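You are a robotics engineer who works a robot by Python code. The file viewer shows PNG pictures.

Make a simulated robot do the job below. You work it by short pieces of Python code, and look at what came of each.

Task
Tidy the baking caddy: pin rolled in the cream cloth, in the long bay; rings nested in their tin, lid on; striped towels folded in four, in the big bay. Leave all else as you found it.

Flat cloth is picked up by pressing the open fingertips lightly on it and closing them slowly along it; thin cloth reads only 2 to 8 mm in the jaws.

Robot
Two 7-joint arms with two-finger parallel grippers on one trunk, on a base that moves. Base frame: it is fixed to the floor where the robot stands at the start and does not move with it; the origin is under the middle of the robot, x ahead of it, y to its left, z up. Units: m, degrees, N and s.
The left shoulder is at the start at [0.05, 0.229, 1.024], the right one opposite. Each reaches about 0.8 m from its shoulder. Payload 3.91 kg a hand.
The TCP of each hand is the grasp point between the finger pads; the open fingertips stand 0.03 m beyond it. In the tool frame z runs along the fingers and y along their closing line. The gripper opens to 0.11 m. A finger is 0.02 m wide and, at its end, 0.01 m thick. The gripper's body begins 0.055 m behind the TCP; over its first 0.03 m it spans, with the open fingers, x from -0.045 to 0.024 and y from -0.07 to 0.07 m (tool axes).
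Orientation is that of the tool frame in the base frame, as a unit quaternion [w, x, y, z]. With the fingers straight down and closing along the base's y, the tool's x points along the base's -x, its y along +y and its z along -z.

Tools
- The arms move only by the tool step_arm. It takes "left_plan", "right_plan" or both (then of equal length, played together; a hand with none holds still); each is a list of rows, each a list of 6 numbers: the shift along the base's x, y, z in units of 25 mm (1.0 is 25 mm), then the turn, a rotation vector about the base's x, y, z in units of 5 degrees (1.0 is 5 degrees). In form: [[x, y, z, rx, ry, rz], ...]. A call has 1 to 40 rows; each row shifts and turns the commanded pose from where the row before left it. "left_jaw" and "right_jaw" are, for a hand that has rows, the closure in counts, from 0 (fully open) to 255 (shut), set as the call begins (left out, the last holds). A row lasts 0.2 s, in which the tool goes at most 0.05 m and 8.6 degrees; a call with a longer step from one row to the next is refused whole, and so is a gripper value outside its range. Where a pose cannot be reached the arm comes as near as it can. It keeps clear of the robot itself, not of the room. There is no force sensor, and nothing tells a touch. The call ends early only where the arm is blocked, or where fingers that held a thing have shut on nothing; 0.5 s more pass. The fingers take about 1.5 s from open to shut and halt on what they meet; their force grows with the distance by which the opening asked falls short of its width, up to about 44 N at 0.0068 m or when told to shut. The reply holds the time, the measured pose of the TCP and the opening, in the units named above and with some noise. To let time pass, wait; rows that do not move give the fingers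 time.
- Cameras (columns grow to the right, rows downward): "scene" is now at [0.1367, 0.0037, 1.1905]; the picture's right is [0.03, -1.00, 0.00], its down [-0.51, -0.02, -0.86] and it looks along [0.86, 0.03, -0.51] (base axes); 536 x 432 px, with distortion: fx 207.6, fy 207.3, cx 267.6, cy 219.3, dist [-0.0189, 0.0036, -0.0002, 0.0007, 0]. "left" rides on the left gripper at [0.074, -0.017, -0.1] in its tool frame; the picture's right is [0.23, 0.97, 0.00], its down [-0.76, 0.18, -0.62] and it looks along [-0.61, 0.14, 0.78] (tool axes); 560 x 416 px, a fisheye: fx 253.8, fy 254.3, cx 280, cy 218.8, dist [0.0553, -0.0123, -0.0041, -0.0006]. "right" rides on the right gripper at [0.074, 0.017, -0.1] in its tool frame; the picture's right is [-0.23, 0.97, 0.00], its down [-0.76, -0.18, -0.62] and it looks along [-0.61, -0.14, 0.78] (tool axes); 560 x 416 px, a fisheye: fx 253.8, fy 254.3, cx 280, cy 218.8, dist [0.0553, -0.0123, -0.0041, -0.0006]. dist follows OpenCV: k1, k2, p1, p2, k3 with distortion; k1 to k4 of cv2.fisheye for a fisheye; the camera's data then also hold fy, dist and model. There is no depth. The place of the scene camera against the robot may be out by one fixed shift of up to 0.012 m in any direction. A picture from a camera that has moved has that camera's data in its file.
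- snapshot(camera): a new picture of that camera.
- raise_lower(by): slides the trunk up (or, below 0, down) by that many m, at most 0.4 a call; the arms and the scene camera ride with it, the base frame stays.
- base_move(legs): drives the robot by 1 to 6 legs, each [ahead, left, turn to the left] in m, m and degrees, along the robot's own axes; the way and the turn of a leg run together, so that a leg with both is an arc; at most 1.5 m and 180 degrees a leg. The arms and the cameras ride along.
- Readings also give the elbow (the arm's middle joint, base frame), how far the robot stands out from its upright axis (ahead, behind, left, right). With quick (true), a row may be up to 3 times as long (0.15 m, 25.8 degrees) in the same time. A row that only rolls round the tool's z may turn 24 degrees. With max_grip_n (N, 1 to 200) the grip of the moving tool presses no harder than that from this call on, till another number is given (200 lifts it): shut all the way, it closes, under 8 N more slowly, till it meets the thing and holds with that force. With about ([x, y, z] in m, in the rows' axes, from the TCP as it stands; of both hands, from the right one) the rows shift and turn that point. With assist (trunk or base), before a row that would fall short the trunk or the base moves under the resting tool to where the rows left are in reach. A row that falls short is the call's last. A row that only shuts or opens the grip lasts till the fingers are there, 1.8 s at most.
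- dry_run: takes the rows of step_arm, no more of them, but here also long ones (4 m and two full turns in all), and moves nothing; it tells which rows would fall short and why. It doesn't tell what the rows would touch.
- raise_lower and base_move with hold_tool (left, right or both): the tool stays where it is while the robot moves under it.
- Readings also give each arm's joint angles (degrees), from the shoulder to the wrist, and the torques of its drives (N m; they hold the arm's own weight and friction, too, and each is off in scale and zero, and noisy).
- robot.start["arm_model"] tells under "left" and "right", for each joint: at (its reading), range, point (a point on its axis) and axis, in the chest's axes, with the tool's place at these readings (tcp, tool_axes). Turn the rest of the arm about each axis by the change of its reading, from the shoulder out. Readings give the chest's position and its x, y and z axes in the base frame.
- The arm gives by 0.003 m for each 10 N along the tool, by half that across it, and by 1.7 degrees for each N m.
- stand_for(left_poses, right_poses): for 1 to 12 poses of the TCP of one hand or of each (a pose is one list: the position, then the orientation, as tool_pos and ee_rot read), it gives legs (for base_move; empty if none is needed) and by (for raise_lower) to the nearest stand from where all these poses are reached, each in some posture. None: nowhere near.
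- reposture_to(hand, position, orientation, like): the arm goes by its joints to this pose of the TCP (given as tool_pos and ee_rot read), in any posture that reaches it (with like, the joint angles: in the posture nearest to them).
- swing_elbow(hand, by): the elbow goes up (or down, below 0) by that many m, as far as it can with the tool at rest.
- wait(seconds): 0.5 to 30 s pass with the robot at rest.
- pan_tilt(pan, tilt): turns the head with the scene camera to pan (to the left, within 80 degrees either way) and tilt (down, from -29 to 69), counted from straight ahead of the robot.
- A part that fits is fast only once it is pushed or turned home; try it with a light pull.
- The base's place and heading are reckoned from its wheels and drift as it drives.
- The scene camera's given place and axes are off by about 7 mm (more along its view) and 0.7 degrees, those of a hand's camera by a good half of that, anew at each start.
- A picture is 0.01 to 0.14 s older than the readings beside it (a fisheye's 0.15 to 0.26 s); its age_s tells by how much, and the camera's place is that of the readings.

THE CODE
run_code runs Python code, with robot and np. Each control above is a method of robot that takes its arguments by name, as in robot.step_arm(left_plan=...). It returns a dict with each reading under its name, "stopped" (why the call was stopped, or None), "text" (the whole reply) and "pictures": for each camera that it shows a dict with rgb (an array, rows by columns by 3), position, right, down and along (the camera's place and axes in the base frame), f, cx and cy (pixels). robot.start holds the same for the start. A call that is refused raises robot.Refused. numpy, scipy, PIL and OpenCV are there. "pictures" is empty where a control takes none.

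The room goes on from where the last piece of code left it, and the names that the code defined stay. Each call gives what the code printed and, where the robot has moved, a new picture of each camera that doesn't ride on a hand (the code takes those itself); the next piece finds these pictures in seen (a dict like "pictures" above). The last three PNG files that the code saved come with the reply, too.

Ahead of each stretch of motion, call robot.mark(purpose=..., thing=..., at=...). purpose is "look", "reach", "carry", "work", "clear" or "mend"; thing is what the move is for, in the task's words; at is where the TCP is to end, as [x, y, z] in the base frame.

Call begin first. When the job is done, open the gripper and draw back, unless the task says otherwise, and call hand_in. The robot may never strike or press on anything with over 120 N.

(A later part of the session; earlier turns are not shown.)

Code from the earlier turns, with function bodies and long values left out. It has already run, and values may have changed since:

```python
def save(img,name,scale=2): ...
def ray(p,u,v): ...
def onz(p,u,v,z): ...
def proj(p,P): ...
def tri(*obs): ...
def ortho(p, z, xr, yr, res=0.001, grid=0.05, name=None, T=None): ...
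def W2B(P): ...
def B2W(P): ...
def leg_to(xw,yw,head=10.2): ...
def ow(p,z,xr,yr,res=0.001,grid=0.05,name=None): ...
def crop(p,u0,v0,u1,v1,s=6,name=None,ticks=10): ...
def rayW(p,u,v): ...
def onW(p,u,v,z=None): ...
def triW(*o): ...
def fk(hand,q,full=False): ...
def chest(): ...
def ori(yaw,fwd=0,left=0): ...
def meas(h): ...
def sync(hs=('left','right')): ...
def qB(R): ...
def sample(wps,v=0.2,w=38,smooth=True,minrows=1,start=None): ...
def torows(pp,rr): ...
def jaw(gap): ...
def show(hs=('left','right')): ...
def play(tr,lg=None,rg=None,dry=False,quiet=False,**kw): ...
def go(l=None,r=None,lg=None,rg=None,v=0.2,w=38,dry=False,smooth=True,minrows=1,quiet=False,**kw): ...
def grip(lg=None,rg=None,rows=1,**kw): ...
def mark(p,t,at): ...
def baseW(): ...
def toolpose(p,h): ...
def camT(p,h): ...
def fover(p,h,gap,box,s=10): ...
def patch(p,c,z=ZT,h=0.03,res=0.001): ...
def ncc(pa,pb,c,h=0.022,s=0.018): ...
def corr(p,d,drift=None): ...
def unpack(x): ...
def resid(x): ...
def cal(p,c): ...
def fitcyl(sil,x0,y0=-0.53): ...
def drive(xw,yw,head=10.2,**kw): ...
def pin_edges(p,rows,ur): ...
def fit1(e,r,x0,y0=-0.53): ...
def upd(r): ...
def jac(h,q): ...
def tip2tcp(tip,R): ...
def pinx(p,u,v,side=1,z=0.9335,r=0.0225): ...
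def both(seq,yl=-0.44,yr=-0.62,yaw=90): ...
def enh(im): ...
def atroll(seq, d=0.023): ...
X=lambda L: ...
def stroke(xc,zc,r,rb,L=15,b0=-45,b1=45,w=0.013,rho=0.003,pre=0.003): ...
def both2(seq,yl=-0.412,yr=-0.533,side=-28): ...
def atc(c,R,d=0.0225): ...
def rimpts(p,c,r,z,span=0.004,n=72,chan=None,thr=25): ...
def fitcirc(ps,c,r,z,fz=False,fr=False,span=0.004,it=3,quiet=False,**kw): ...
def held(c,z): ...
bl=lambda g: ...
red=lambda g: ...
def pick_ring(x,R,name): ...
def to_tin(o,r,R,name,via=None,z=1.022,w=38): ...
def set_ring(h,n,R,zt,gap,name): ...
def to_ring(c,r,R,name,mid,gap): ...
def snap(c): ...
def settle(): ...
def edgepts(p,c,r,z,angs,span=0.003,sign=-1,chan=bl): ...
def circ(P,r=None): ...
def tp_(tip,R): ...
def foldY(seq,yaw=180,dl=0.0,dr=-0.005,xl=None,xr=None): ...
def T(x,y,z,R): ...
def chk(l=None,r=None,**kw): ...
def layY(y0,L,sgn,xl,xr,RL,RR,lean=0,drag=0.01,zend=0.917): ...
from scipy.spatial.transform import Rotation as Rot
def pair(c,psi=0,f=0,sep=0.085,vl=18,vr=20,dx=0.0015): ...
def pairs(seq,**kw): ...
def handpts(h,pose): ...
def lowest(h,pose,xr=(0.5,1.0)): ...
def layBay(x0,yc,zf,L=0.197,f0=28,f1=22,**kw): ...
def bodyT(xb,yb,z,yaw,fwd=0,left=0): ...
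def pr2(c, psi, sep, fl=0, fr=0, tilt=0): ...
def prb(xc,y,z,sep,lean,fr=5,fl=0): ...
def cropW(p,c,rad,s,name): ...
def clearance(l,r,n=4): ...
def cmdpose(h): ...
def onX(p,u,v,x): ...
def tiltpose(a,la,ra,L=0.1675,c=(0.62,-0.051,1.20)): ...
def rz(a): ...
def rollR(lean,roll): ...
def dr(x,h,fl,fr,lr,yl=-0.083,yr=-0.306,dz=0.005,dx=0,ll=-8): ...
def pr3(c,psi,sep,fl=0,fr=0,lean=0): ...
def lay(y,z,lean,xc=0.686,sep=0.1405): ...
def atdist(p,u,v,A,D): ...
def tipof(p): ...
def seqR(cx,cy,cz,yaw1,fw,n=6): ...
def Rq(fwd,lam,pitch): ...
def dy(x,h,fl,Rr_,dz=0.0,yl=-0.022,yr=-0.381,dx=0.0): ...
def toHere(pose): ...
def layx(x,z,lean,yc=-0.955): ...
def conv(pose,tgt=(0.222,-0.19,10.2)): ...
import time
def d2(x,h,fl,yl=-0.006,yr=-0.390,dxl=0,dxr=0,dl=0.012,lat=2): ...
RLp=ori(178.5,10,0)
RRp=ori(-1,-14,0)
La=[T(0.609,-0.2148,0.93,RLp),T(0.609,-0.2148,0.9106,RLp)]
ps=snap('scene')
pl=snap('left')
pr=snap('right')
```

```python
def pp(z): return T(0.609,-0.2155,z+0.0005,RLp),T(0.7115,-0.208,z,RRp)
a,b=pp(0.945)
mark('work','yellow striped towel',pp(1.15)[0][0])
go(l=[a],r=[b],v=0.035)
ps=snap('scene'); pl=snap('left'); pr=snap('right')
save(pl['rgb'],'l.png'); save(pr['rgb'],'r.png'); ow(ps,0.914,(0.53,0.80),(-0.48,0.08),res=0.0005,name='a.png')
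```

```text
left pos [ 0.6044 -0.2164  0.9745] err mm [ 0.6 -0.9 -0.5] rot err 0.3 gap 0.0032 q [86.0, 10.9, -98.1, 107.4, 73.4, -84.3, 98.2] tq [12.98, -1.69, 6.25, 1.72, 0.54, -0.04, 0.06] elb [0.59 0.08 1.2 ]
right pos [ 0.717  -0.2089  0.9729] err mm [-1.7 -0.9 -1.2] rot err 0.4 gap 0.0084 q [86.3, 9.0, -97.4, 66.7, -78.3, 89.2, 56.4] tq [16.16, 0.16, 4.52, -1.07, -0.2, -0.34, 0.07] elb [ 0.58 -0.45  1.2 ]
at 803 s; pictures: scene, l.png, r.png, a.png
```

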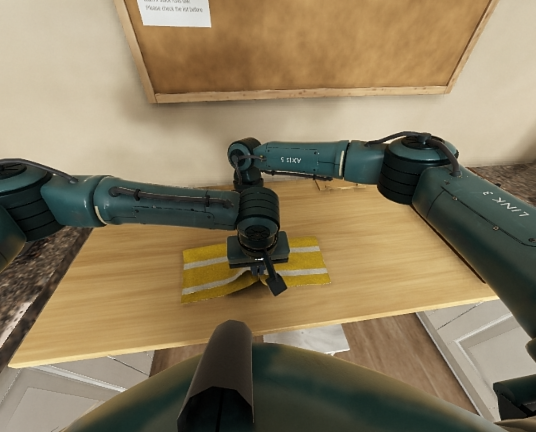

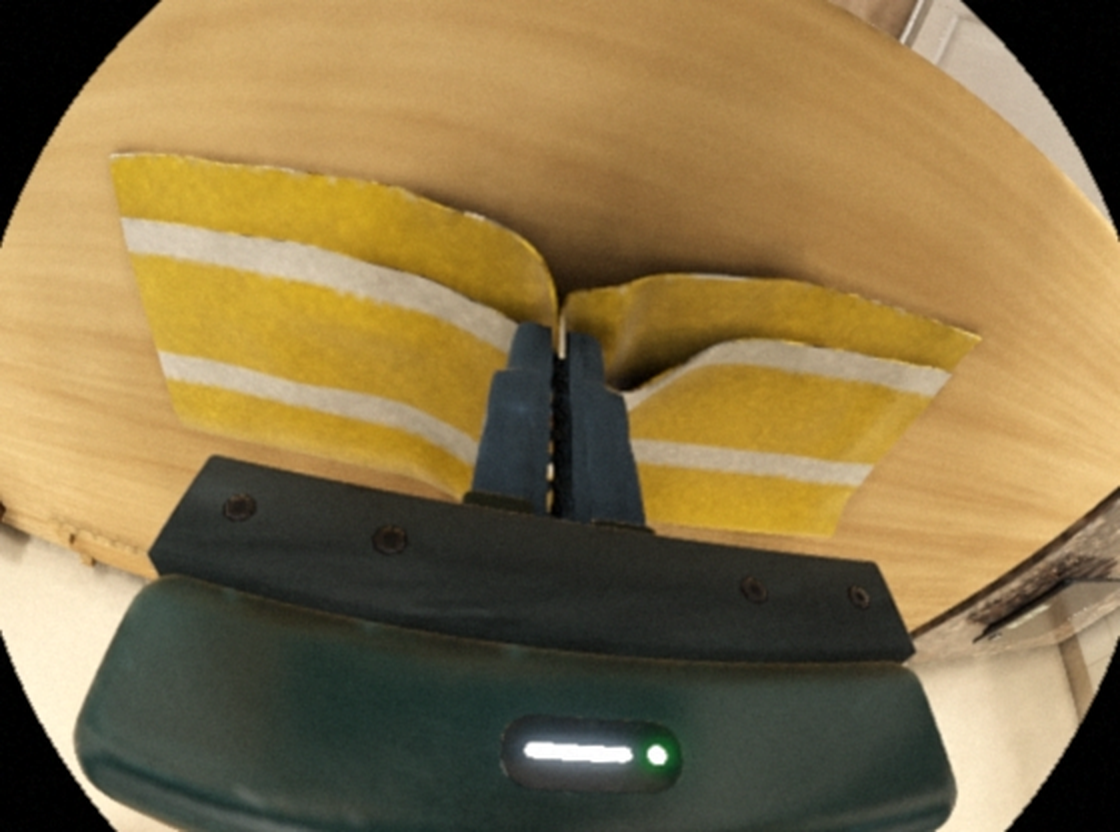

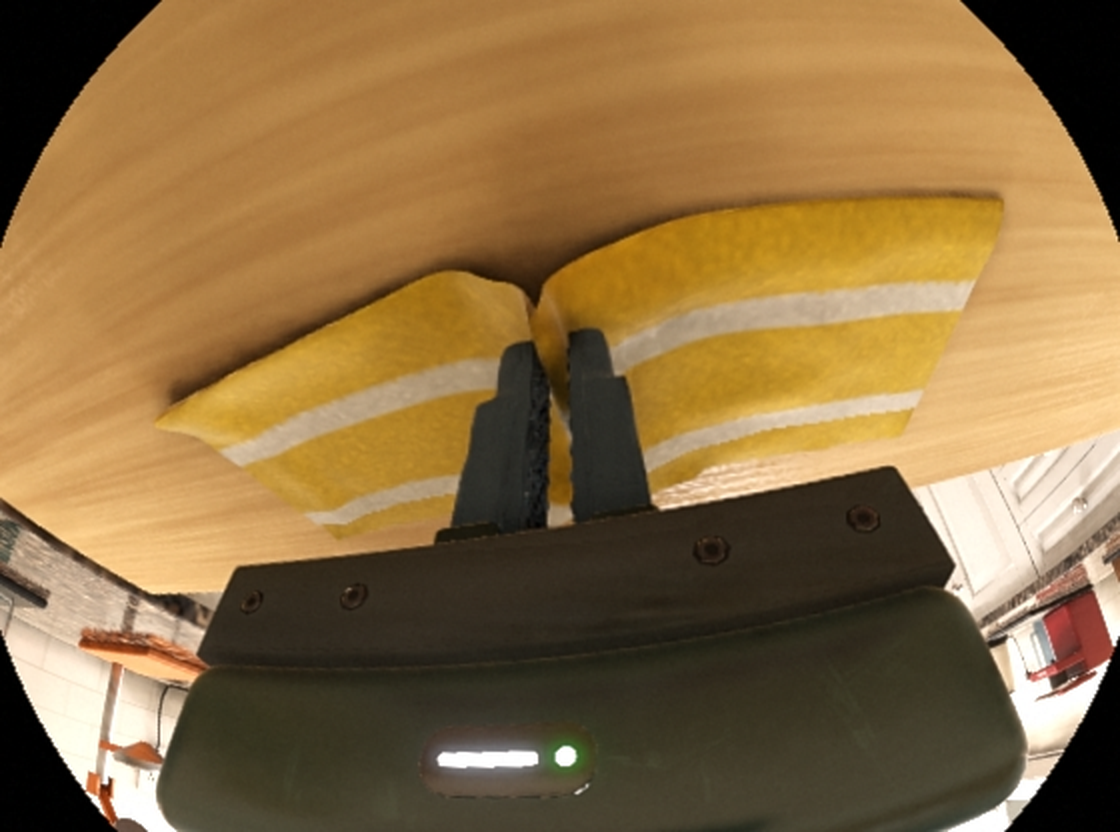

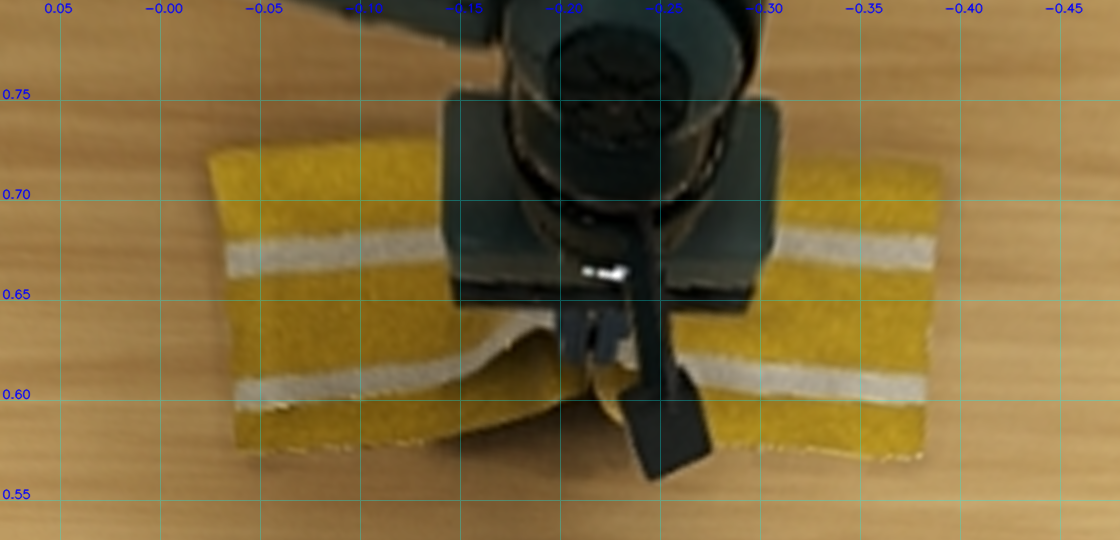

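```python
a,b=pp(1.15)
assert chk([a],[b])=='OK'
go(l=[a],r=[b],v=0.10)
settle()
ps=snap('scene'); pl=snap('left'); pr=snap('right')
save(pl['rgb'],'l.png'); save(pr['rgb'],'r.png'); crop(ps,200,170,320,310,7,'a.png')
```

```text
8 rows; every row is in reach
left pos [ 0.6043 -0.216   1.1793] err mm [ 0.5 -0.5 -0.7] rot err 0.2 gap 0.0032 q [105.6, 10.5, -79.4, 102.4, 97.9, -100.4, 92.8] tq [13.05, -0.27, 6.16, 0.31, 0.71, -0.02, -0.02] elb [0.58 0.08 1.31]
right pos [ 0.7176 -0.2094  1.1778] err mm [-1.2 -1.4 -1.3] rot err 0.5 gap 0.0084 q [107.0, 7.2, -92.3, 61.3, -63.2, 106.4, 56.8] tq [15.45, 0.67, 4.29, -2.37, -0.44, -0.46, 0.09] elb [ 0.57 -0.44  1.32]
at 808 s; pictures: scene, l.png, r.png, a.png
```

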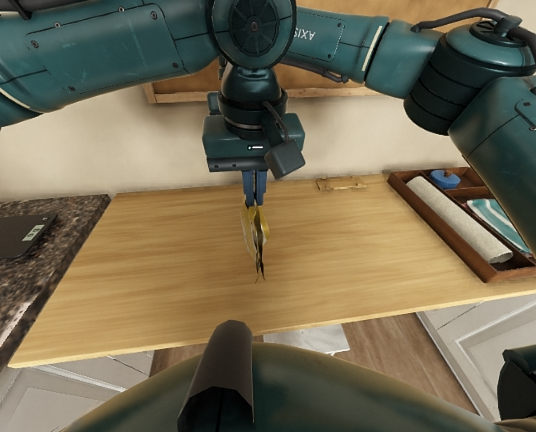

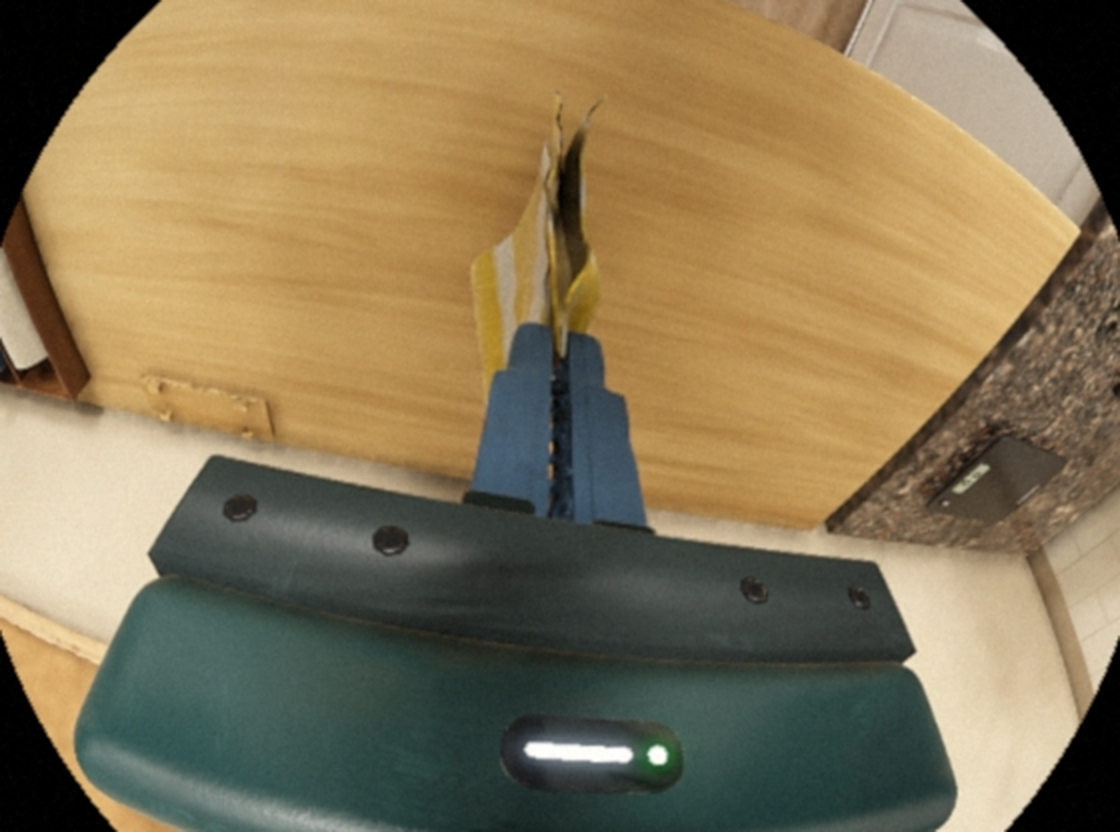

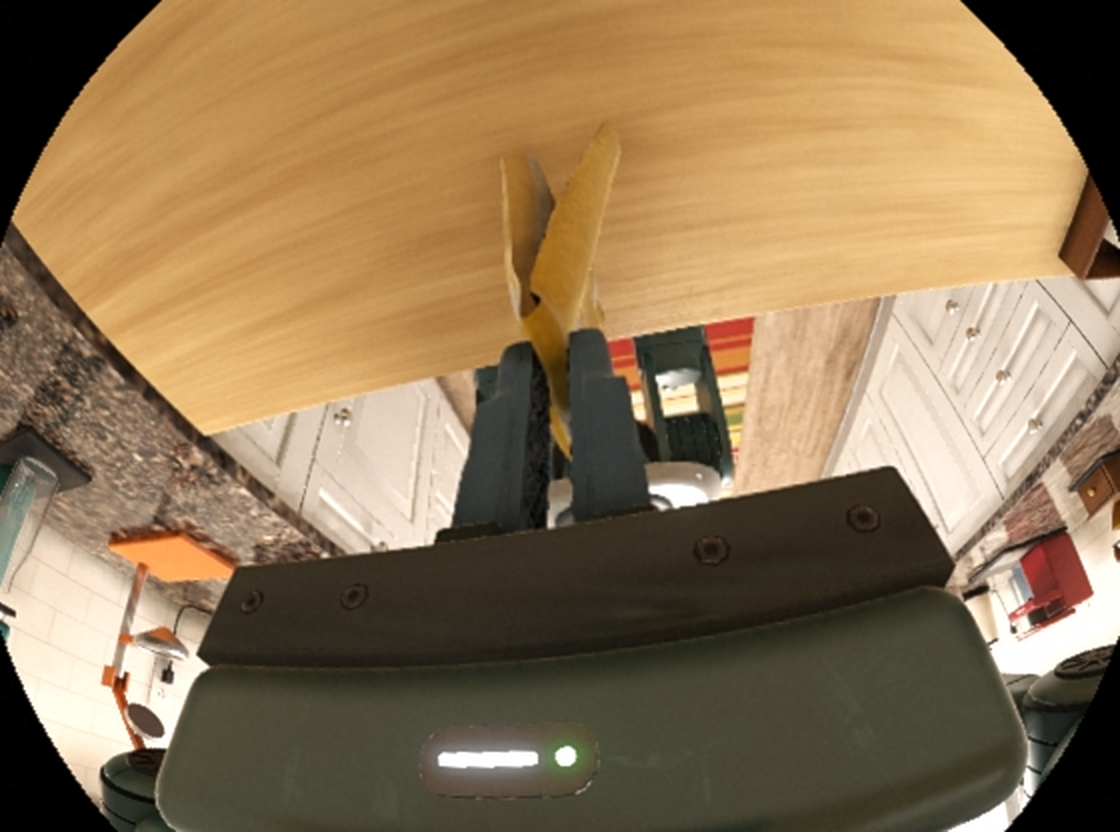

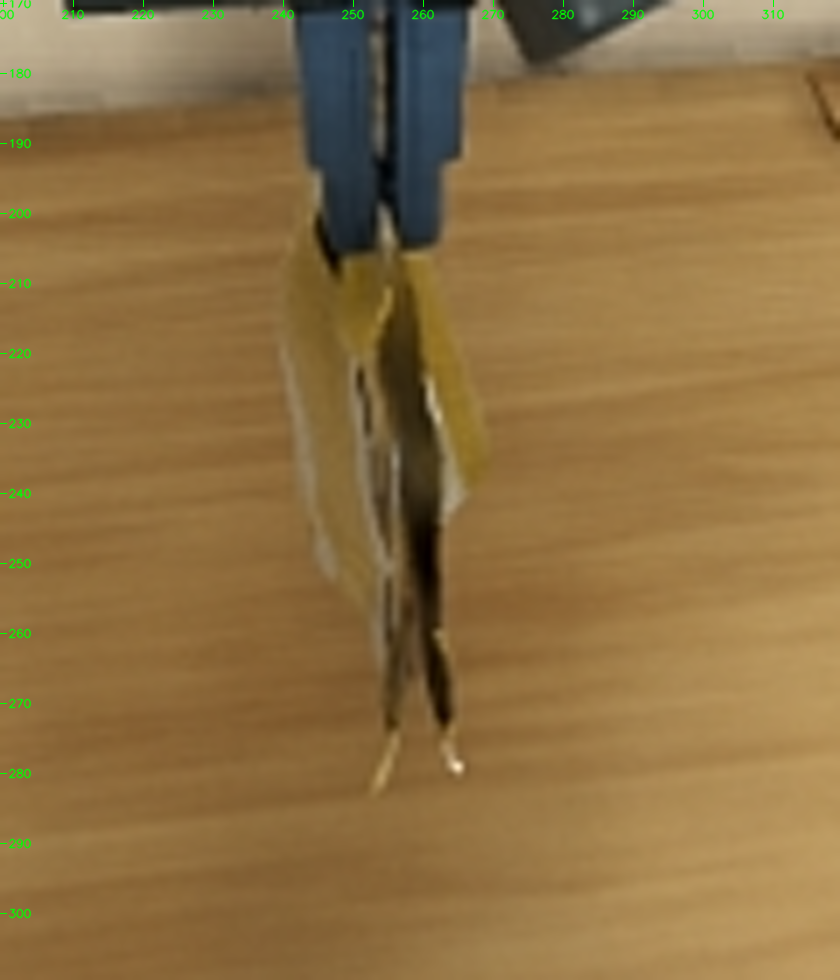

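```python
E=np.array([0.0055,0.008,0.0])
def pair(c,psi,lean=0,e=E,dz=0.0005):
    Rl=Rot.from_euler('y',lean,degrees=True)*rz(psi)
    v=rz(psi).apply([0.097,-0.0005,0])+e; c=np.array(c,float)
    return T(*(c-v/2+[0,0,dz]),Rl*ori(179.5,10,0)),T(*(c+v/2),Rl*ori(0,-14,0))
a,b=pair((0.7,-0.967,1.0),-90,10); print(tipof(a),tipof(b),a[1].as_matrix().round(2))
BAY=(0.215,-0.757,2.2)
fa,fb=[conv(p,BAY) for p in pair((0.485,-0.966,1.19),-90,5)]
print(tipof(fa),tipof(fb))
cF=(tipof(fa)+tipof(fb))/2; c0=np.array([0.66025,-0.2118,1.15])
W=[pair(c0+(cF-c0)*s,-83.3*s,5*s) for s in (0.2,0.4,0.6,0.8)]+[(fa,fb)]
La=[w[0] for w in W]; Ra=[w[1] for w in W]
print(chk(La,Ra)); print(clearance([meas('left')]+La,[meas('right')]+Ra))
```

```text
[ 0.6975 -0.9225  1.0005] [ 0.7025 -1.0115  1.    ] [[-0.02  0.99 -0.17]
 [ 0.98 -0.01 -0.17]
 [-0.17 -0.17 -0.97]]
[ 0.51616549 -0.31276715  1.1905    ] [ 0.53151503 -0.40057598  1.19      ]
13 rows; every row is in reach
OK
0.036
at 808 s; pictures: scene
```

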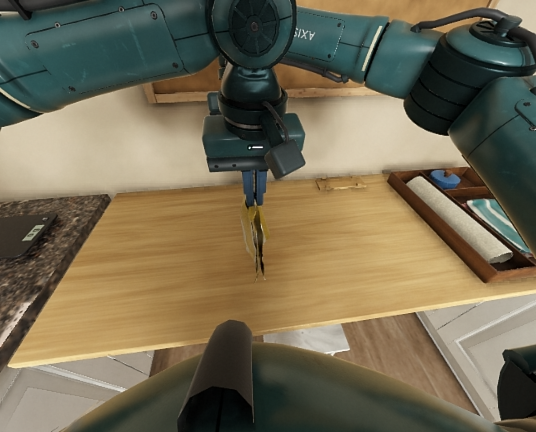

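```python
mark('carry','yellow striped towel',fa[0])
go(l=La,r=Ra,v=0.12,w=26)
ps=snap('scene'); save(ps['rgb'],'s0.png')
mark('carry','yellow striped towel',pair((0.485,-0.966,1.19),-90,5)[0][0])
drive(0.215,-0.757,head=2.2)
settle()
ps=snap('scene'); pl=snap('left'); pr=snap('right')
print(tipof(meas('left')),tipof(meas('right')))
save(pl['rgb'],'l.png'); save(pr['rgb'],'r.png'); save(ps['rgb'],'s.png')
```

```text
left pos [ 0.5182 -0.3086  1.2193] err mm [ 0.1 -1.4 -0.6] rot err 0.2 gap 0.0032 q [100.6, -4.7, -65.9, 94.8, 104.1, -100.7, 22.5] tq [12.5, 1.71, 5.65, -0.24, 0.13, 0.11, 0.01] elb [ 0.59 -0.    1.29]
right pos [ 0.5344 -0.409   1.2184] err mm [-0.5 -1.5 -0.6] rot err 0.4 gap 0.0084 q [125.7, 65.7, -93.9, 121.7, -49.2, 97.7, 144.5] tq [7.68, -4.52, 3.4, -3.16, 0.3, -0.13, 0.0] elb [ 0.39 -0.69  1.31]
base (array([ 0.2093, -0.7637]), 2.2) None [0.345, -0.7104, 1.2259]
[ 0.4807075  -0.92719957  1.18985019] [ 0.48508851 -1.0162644   1.18934376]
at 819 s; pictures: scene, l.png, r.png, s.png
```

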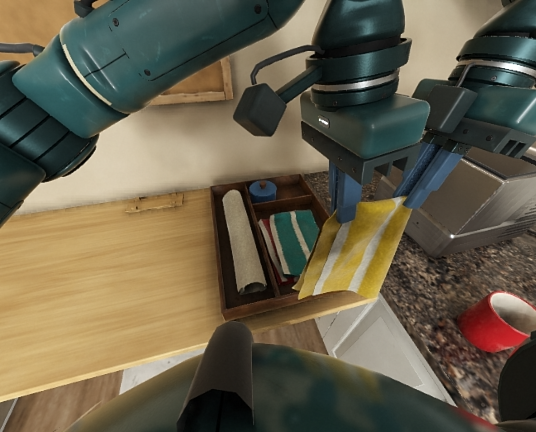

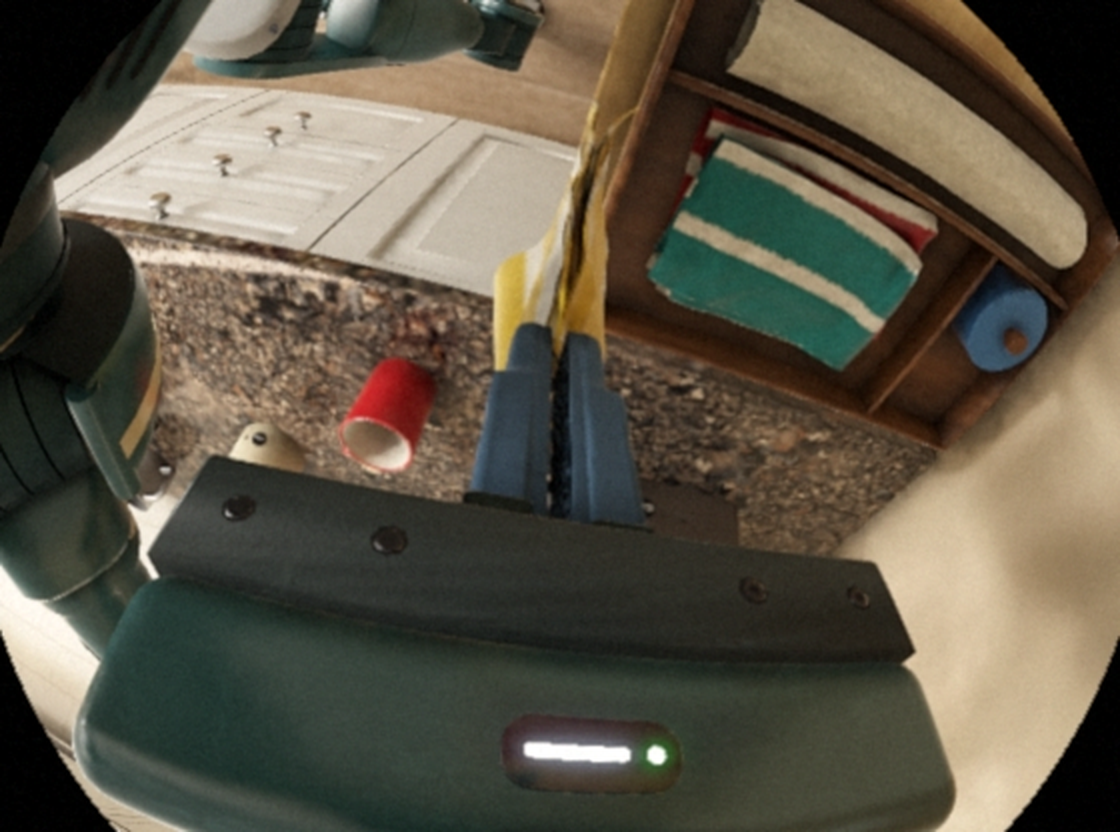

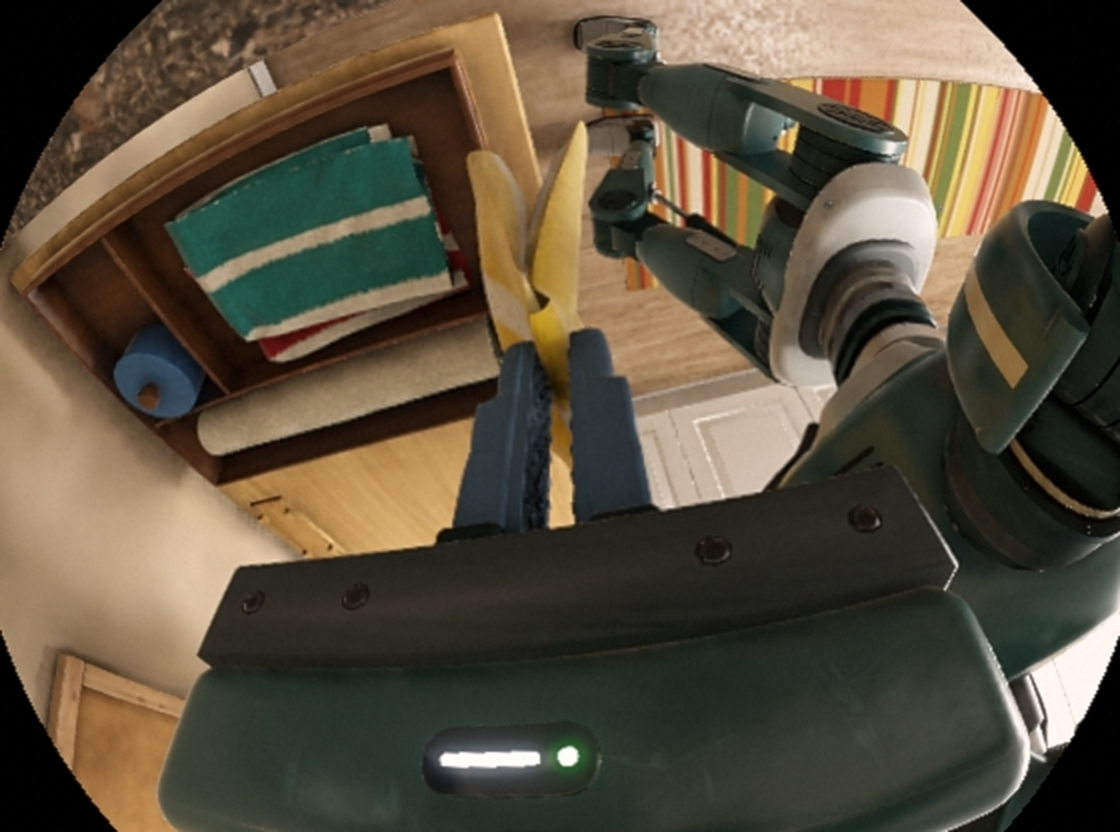

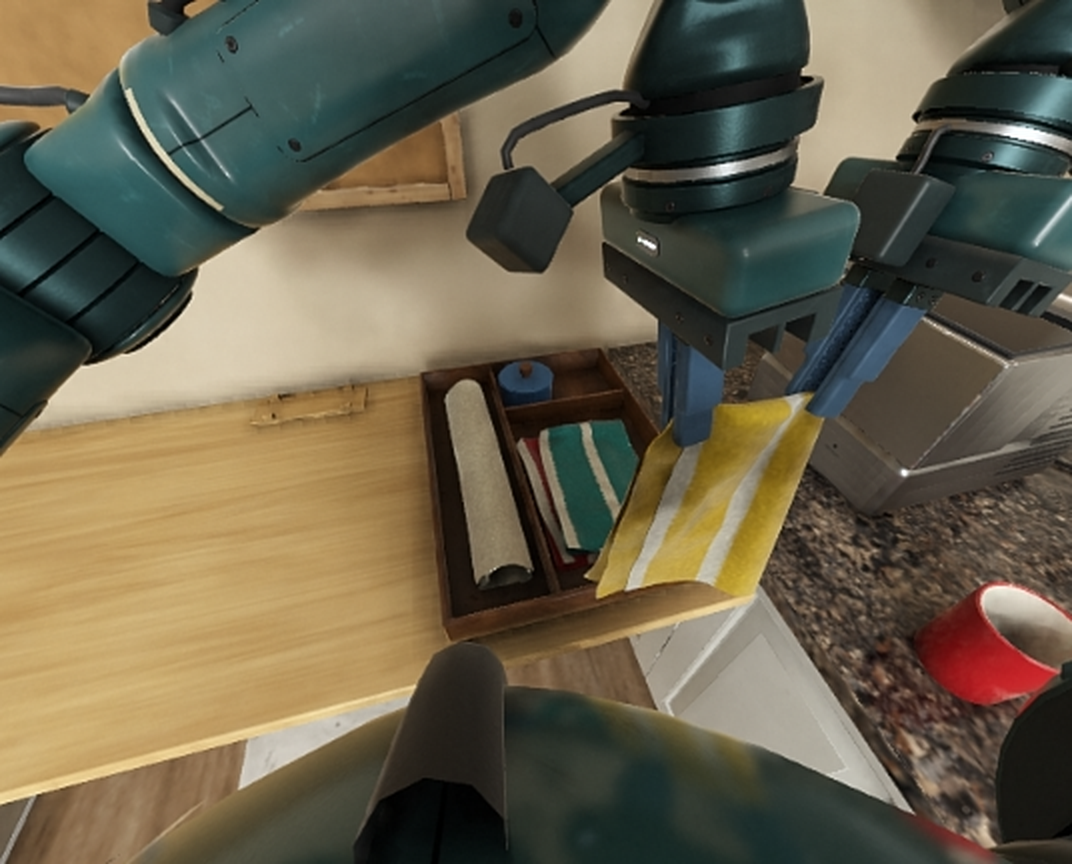

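```python
ow(pl,0.947,(0.45,0.98),(-1.14,-0.72),res=0.0006,grid=0.02,name='a.png'); ow(pr,0.947,(0.45,0.98),(-1.14,-0.72),res=0.0006,grid=0.02,name='b.png')
print('near plain',triW((ps,298.5,299),(pl,298,51)))
print('far plain',triW((ps,292.5,288.5),(pl,319,56)))
print('near bulb',triW((ps,377,297.5),(pr,291,61)))
crop(ps,280,185,420,310,7,'c.png')
```

```text
near plain (array([ 0.4729, -0.8873,  1.0084]), [0.0013, 0.0013])
far plain (array([ 0.497 , -0.8866,  1.0019]), [0.002, 0.002])
near bulb (array([ 0.4404, -1.0233,  1.0027]), [0.0013, 0.0013])
at 819 s; pictures: a.png, b.png, c.png
```

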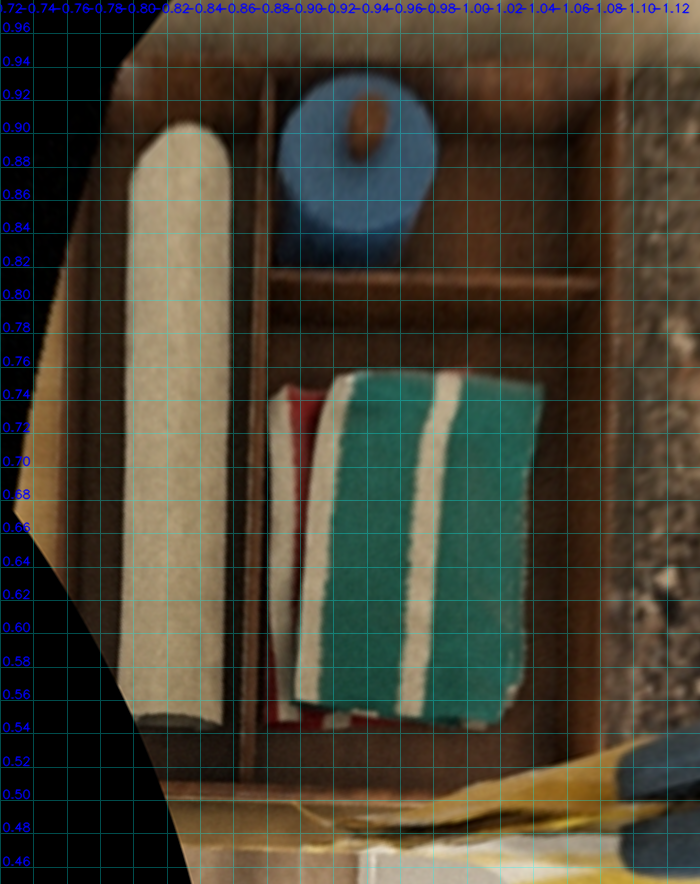

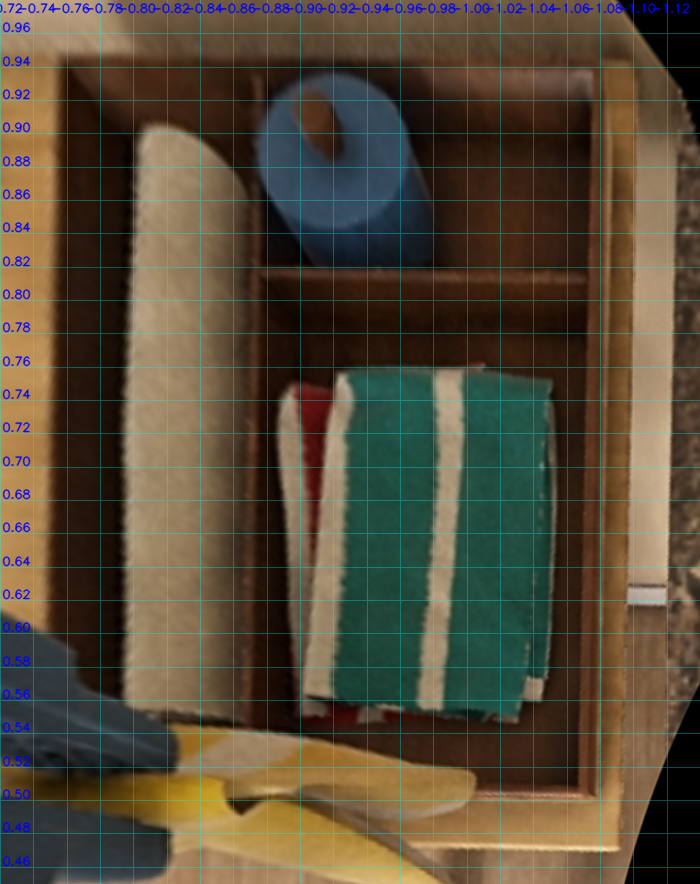

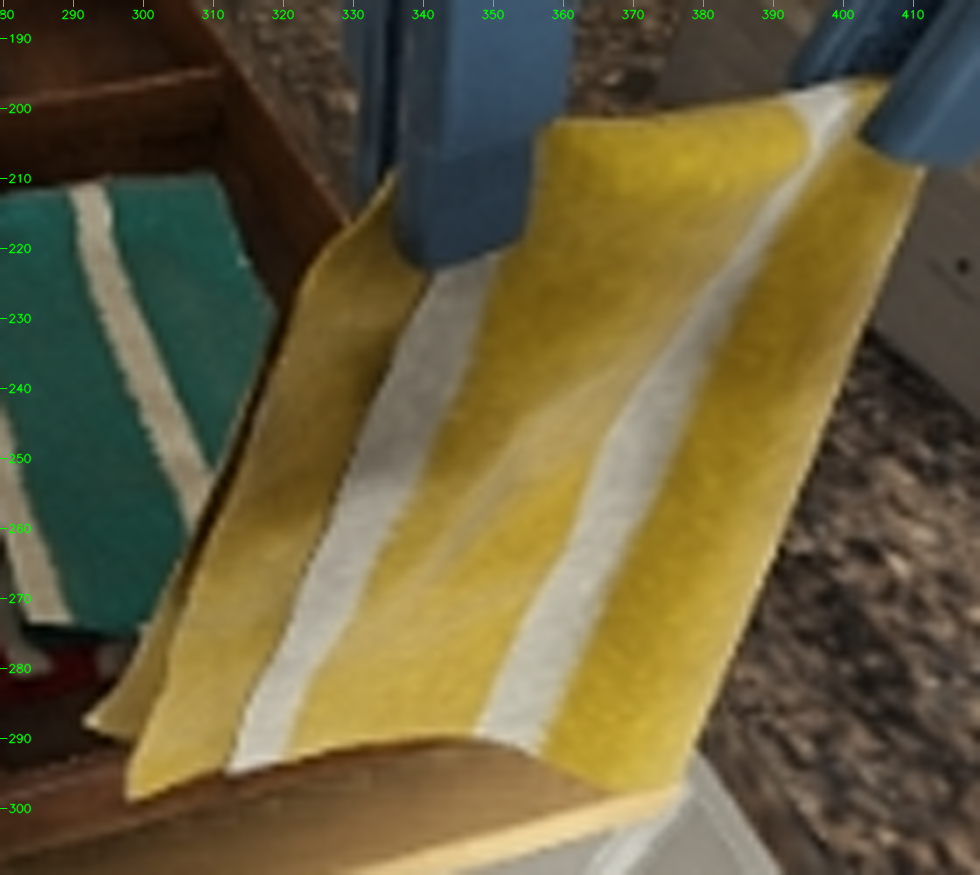

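```python
P=[(0.466,1.147,12),(0.461,1.113,18),(0.523,1.10,20),(0.583,1.078,19),(0.628,1.052,16),(0.668,1.014,11),(0.703,0.981,5),(0.727,0.961,0),(0.741,0.952,-4)]
YC=[-0.977,-0.981,-0.981,-0.981,-0.980,-0.978,-0.976,-0.975,-0.974]
DZ=[-0.002,-0.004,-0.004,-0.003,-0.002,-0.001,0,0,0]
W=[pair((x,yc,z),-90,ln,dz=dz) for (x,z,ln),yc,dz in zip(P,YC,DZ)]
La=[w[0] for w in W]; Ra=[w[1] for w in W]
print(chk(La,Ra)); print(clearance([meas('left')]+La,[meas('right')]+Ra))
```

```text
13 rows; every row is in reach
OK
0.036
at 819 s; pictures: scene
```

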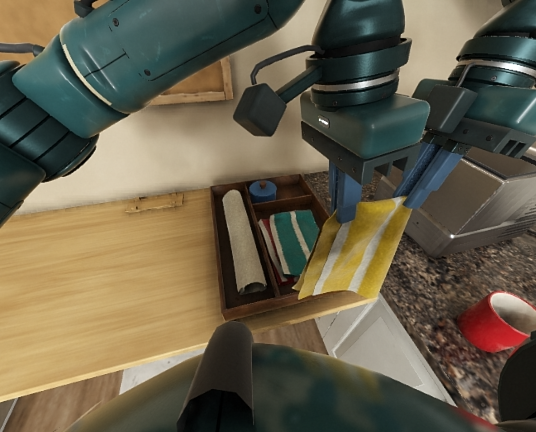

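```python
mark('carry','yellow striped towel',La[-1][0])
go(l=La[:6],r=Ra[:6],v=0.09)
ps=snap('scene'); pl=snap('left'); pr=snap('right')
save(pl['rgb'],'l.png'); save(pr['rgb'],'r.png'); crop(ps,240,170,380,310,7,'c.png')
```

```text
left pos [ 0.6719 -0.9297  1.0413] err mm [ 0.8 -1.4 -0.7] rot err 0.2 gap 0.0032 q [82.8, -3.4, -77.9, 61.3, 91.3, -91.2, -17.3] tq [15.38, 0.47, 5.06, 1.46, 0.08, -0.5, -0.04] elb [ 0.59 -0.62  1.19]
right pos [ 0.6758 -1.0297  1.0423] err mm [-0.2  0.1 -0.3] rot err 0.1 gap 0.0082 q [99.0, 41.0, -104.3, 81.9, -64.2, 84.9, 120.9] tq [14.75, 0.25, 5.2, -1.18, -0.31, 0.13, 0.08] elb [ 0.45 -1.22  1.26]
at 824 s; pictures: scene, l.png, r.png, c.png
```

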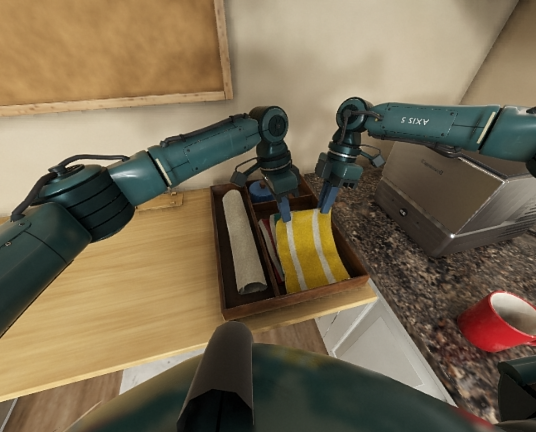

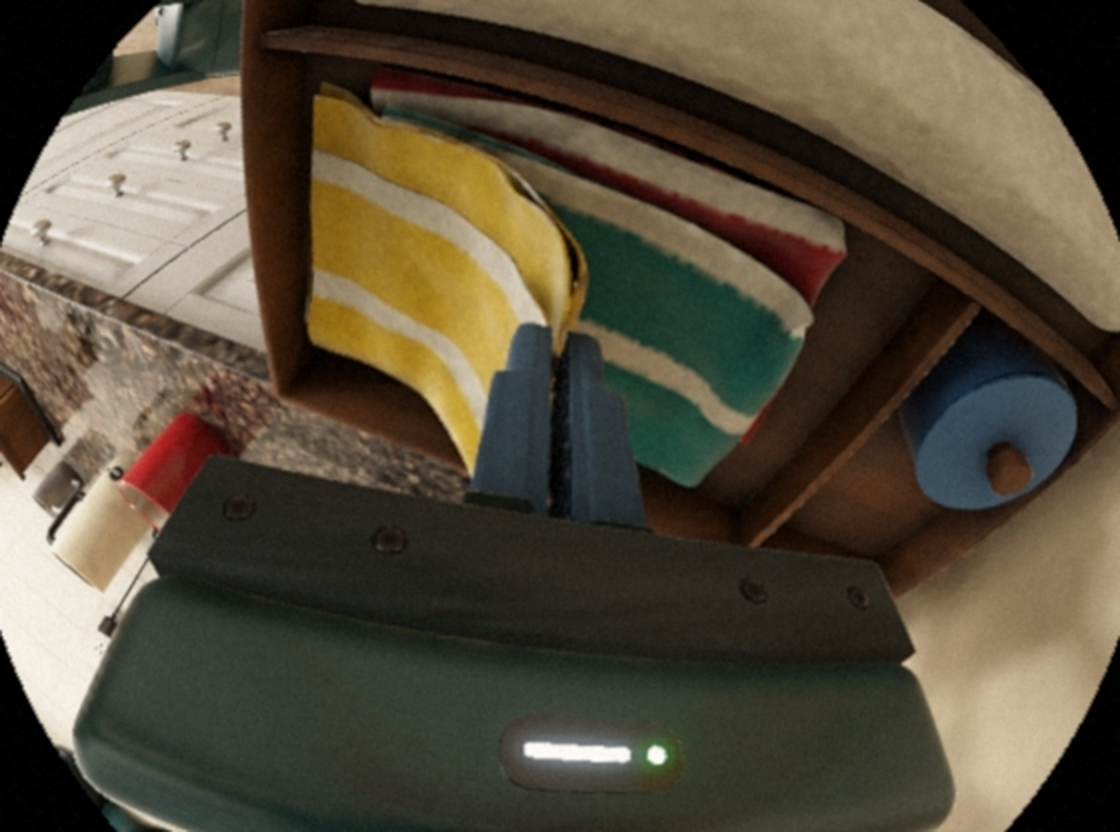

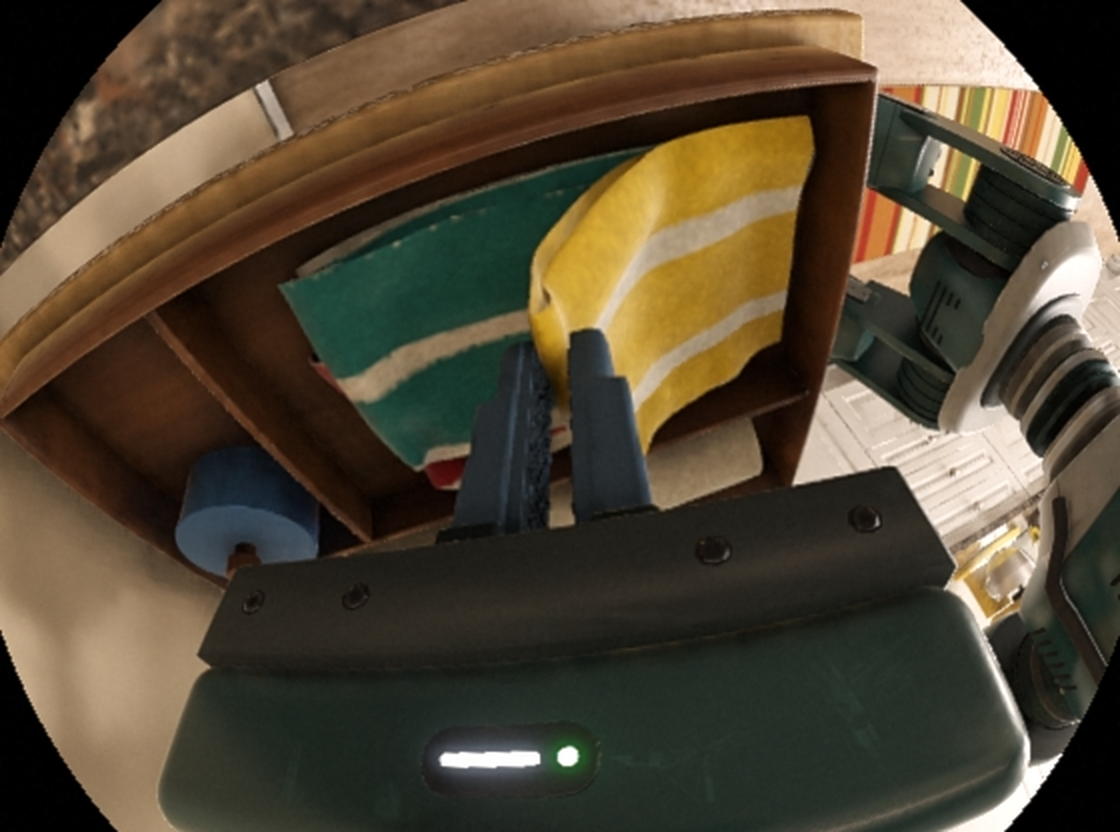

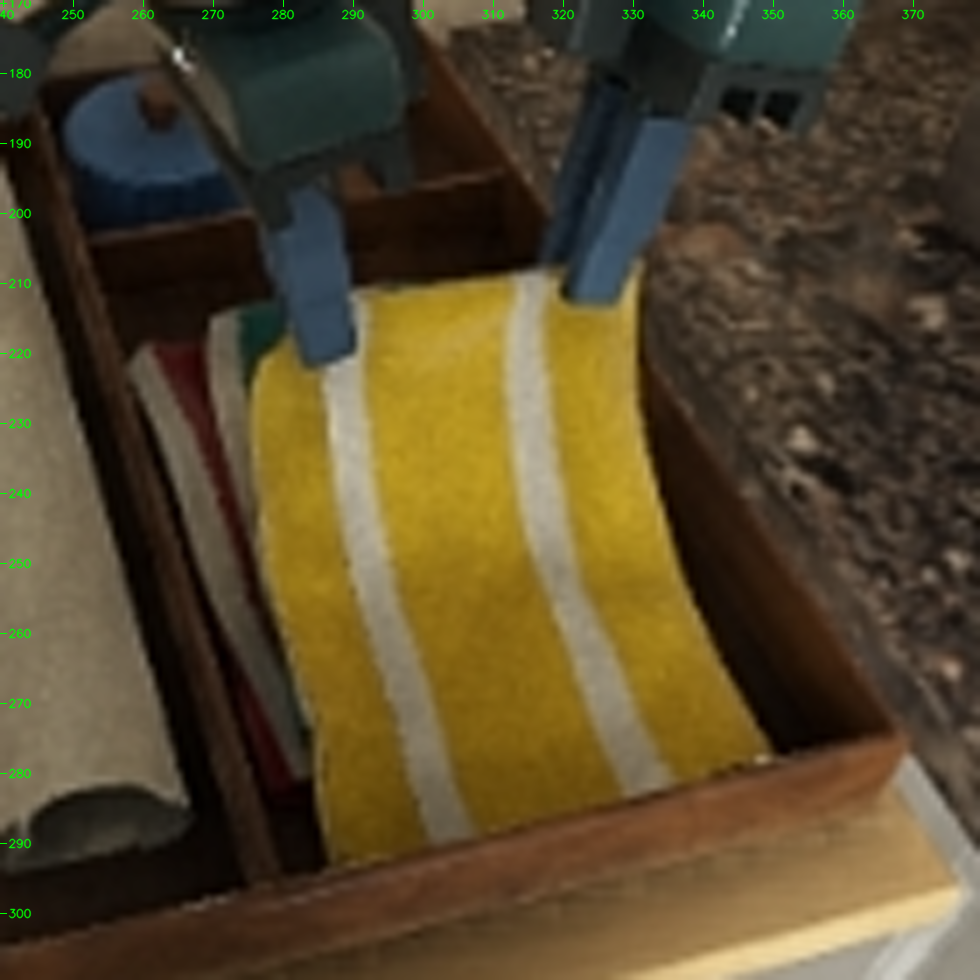

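```python
W=[pair((0.703,-0.977,0.981),-90,5,dz=0),pair((0.726,-0.976,0.961),-90,0,dz=0),pair((0.738,-0.975,0.951),-90,-4,dz=0)]
La=[w[0] for w in W]; Ra=[w[1] for w in W]
go(l=La,r=Ra,v=0.07)
ps=snap('scene'); pl=snap('left'); pr=snap('right')
save(pl['rgb'],'l.png'); save(pr['rgb'],'r.png'); crop(ps,240,170,380,310,7,'c.png')
```

```text
left pos [ 0.7342 -0.9268  0.9804] err mm [ 0.7 -1.5 -0.1] rot err 0.3 gap 0.0032 q [80.4, -4.0, -85.4, 56.1, 79.4, -78.4, -23.3] tq [16.8, 0.06, 4.18, 0.84, -0.3, -0.57, 0.0] elb [ 0.59 -0.62  1.18]
right pos [ 0.7386 -1.0271  0.9799] err mm [ 0.1 -0.4 -0.1] rot err 0.6 gap 0.0082 q [92.4, 37.5, -105.7, 76.2, -73.2, 66.6, 115.3] tq [15.05, 1.09, 4.57, -1.91, -0.38, -0.1, -0.02] elb [ 0.46 -1.2   1.23]
at 826 s; pictures: scene, l.png, r.png, c.png
```

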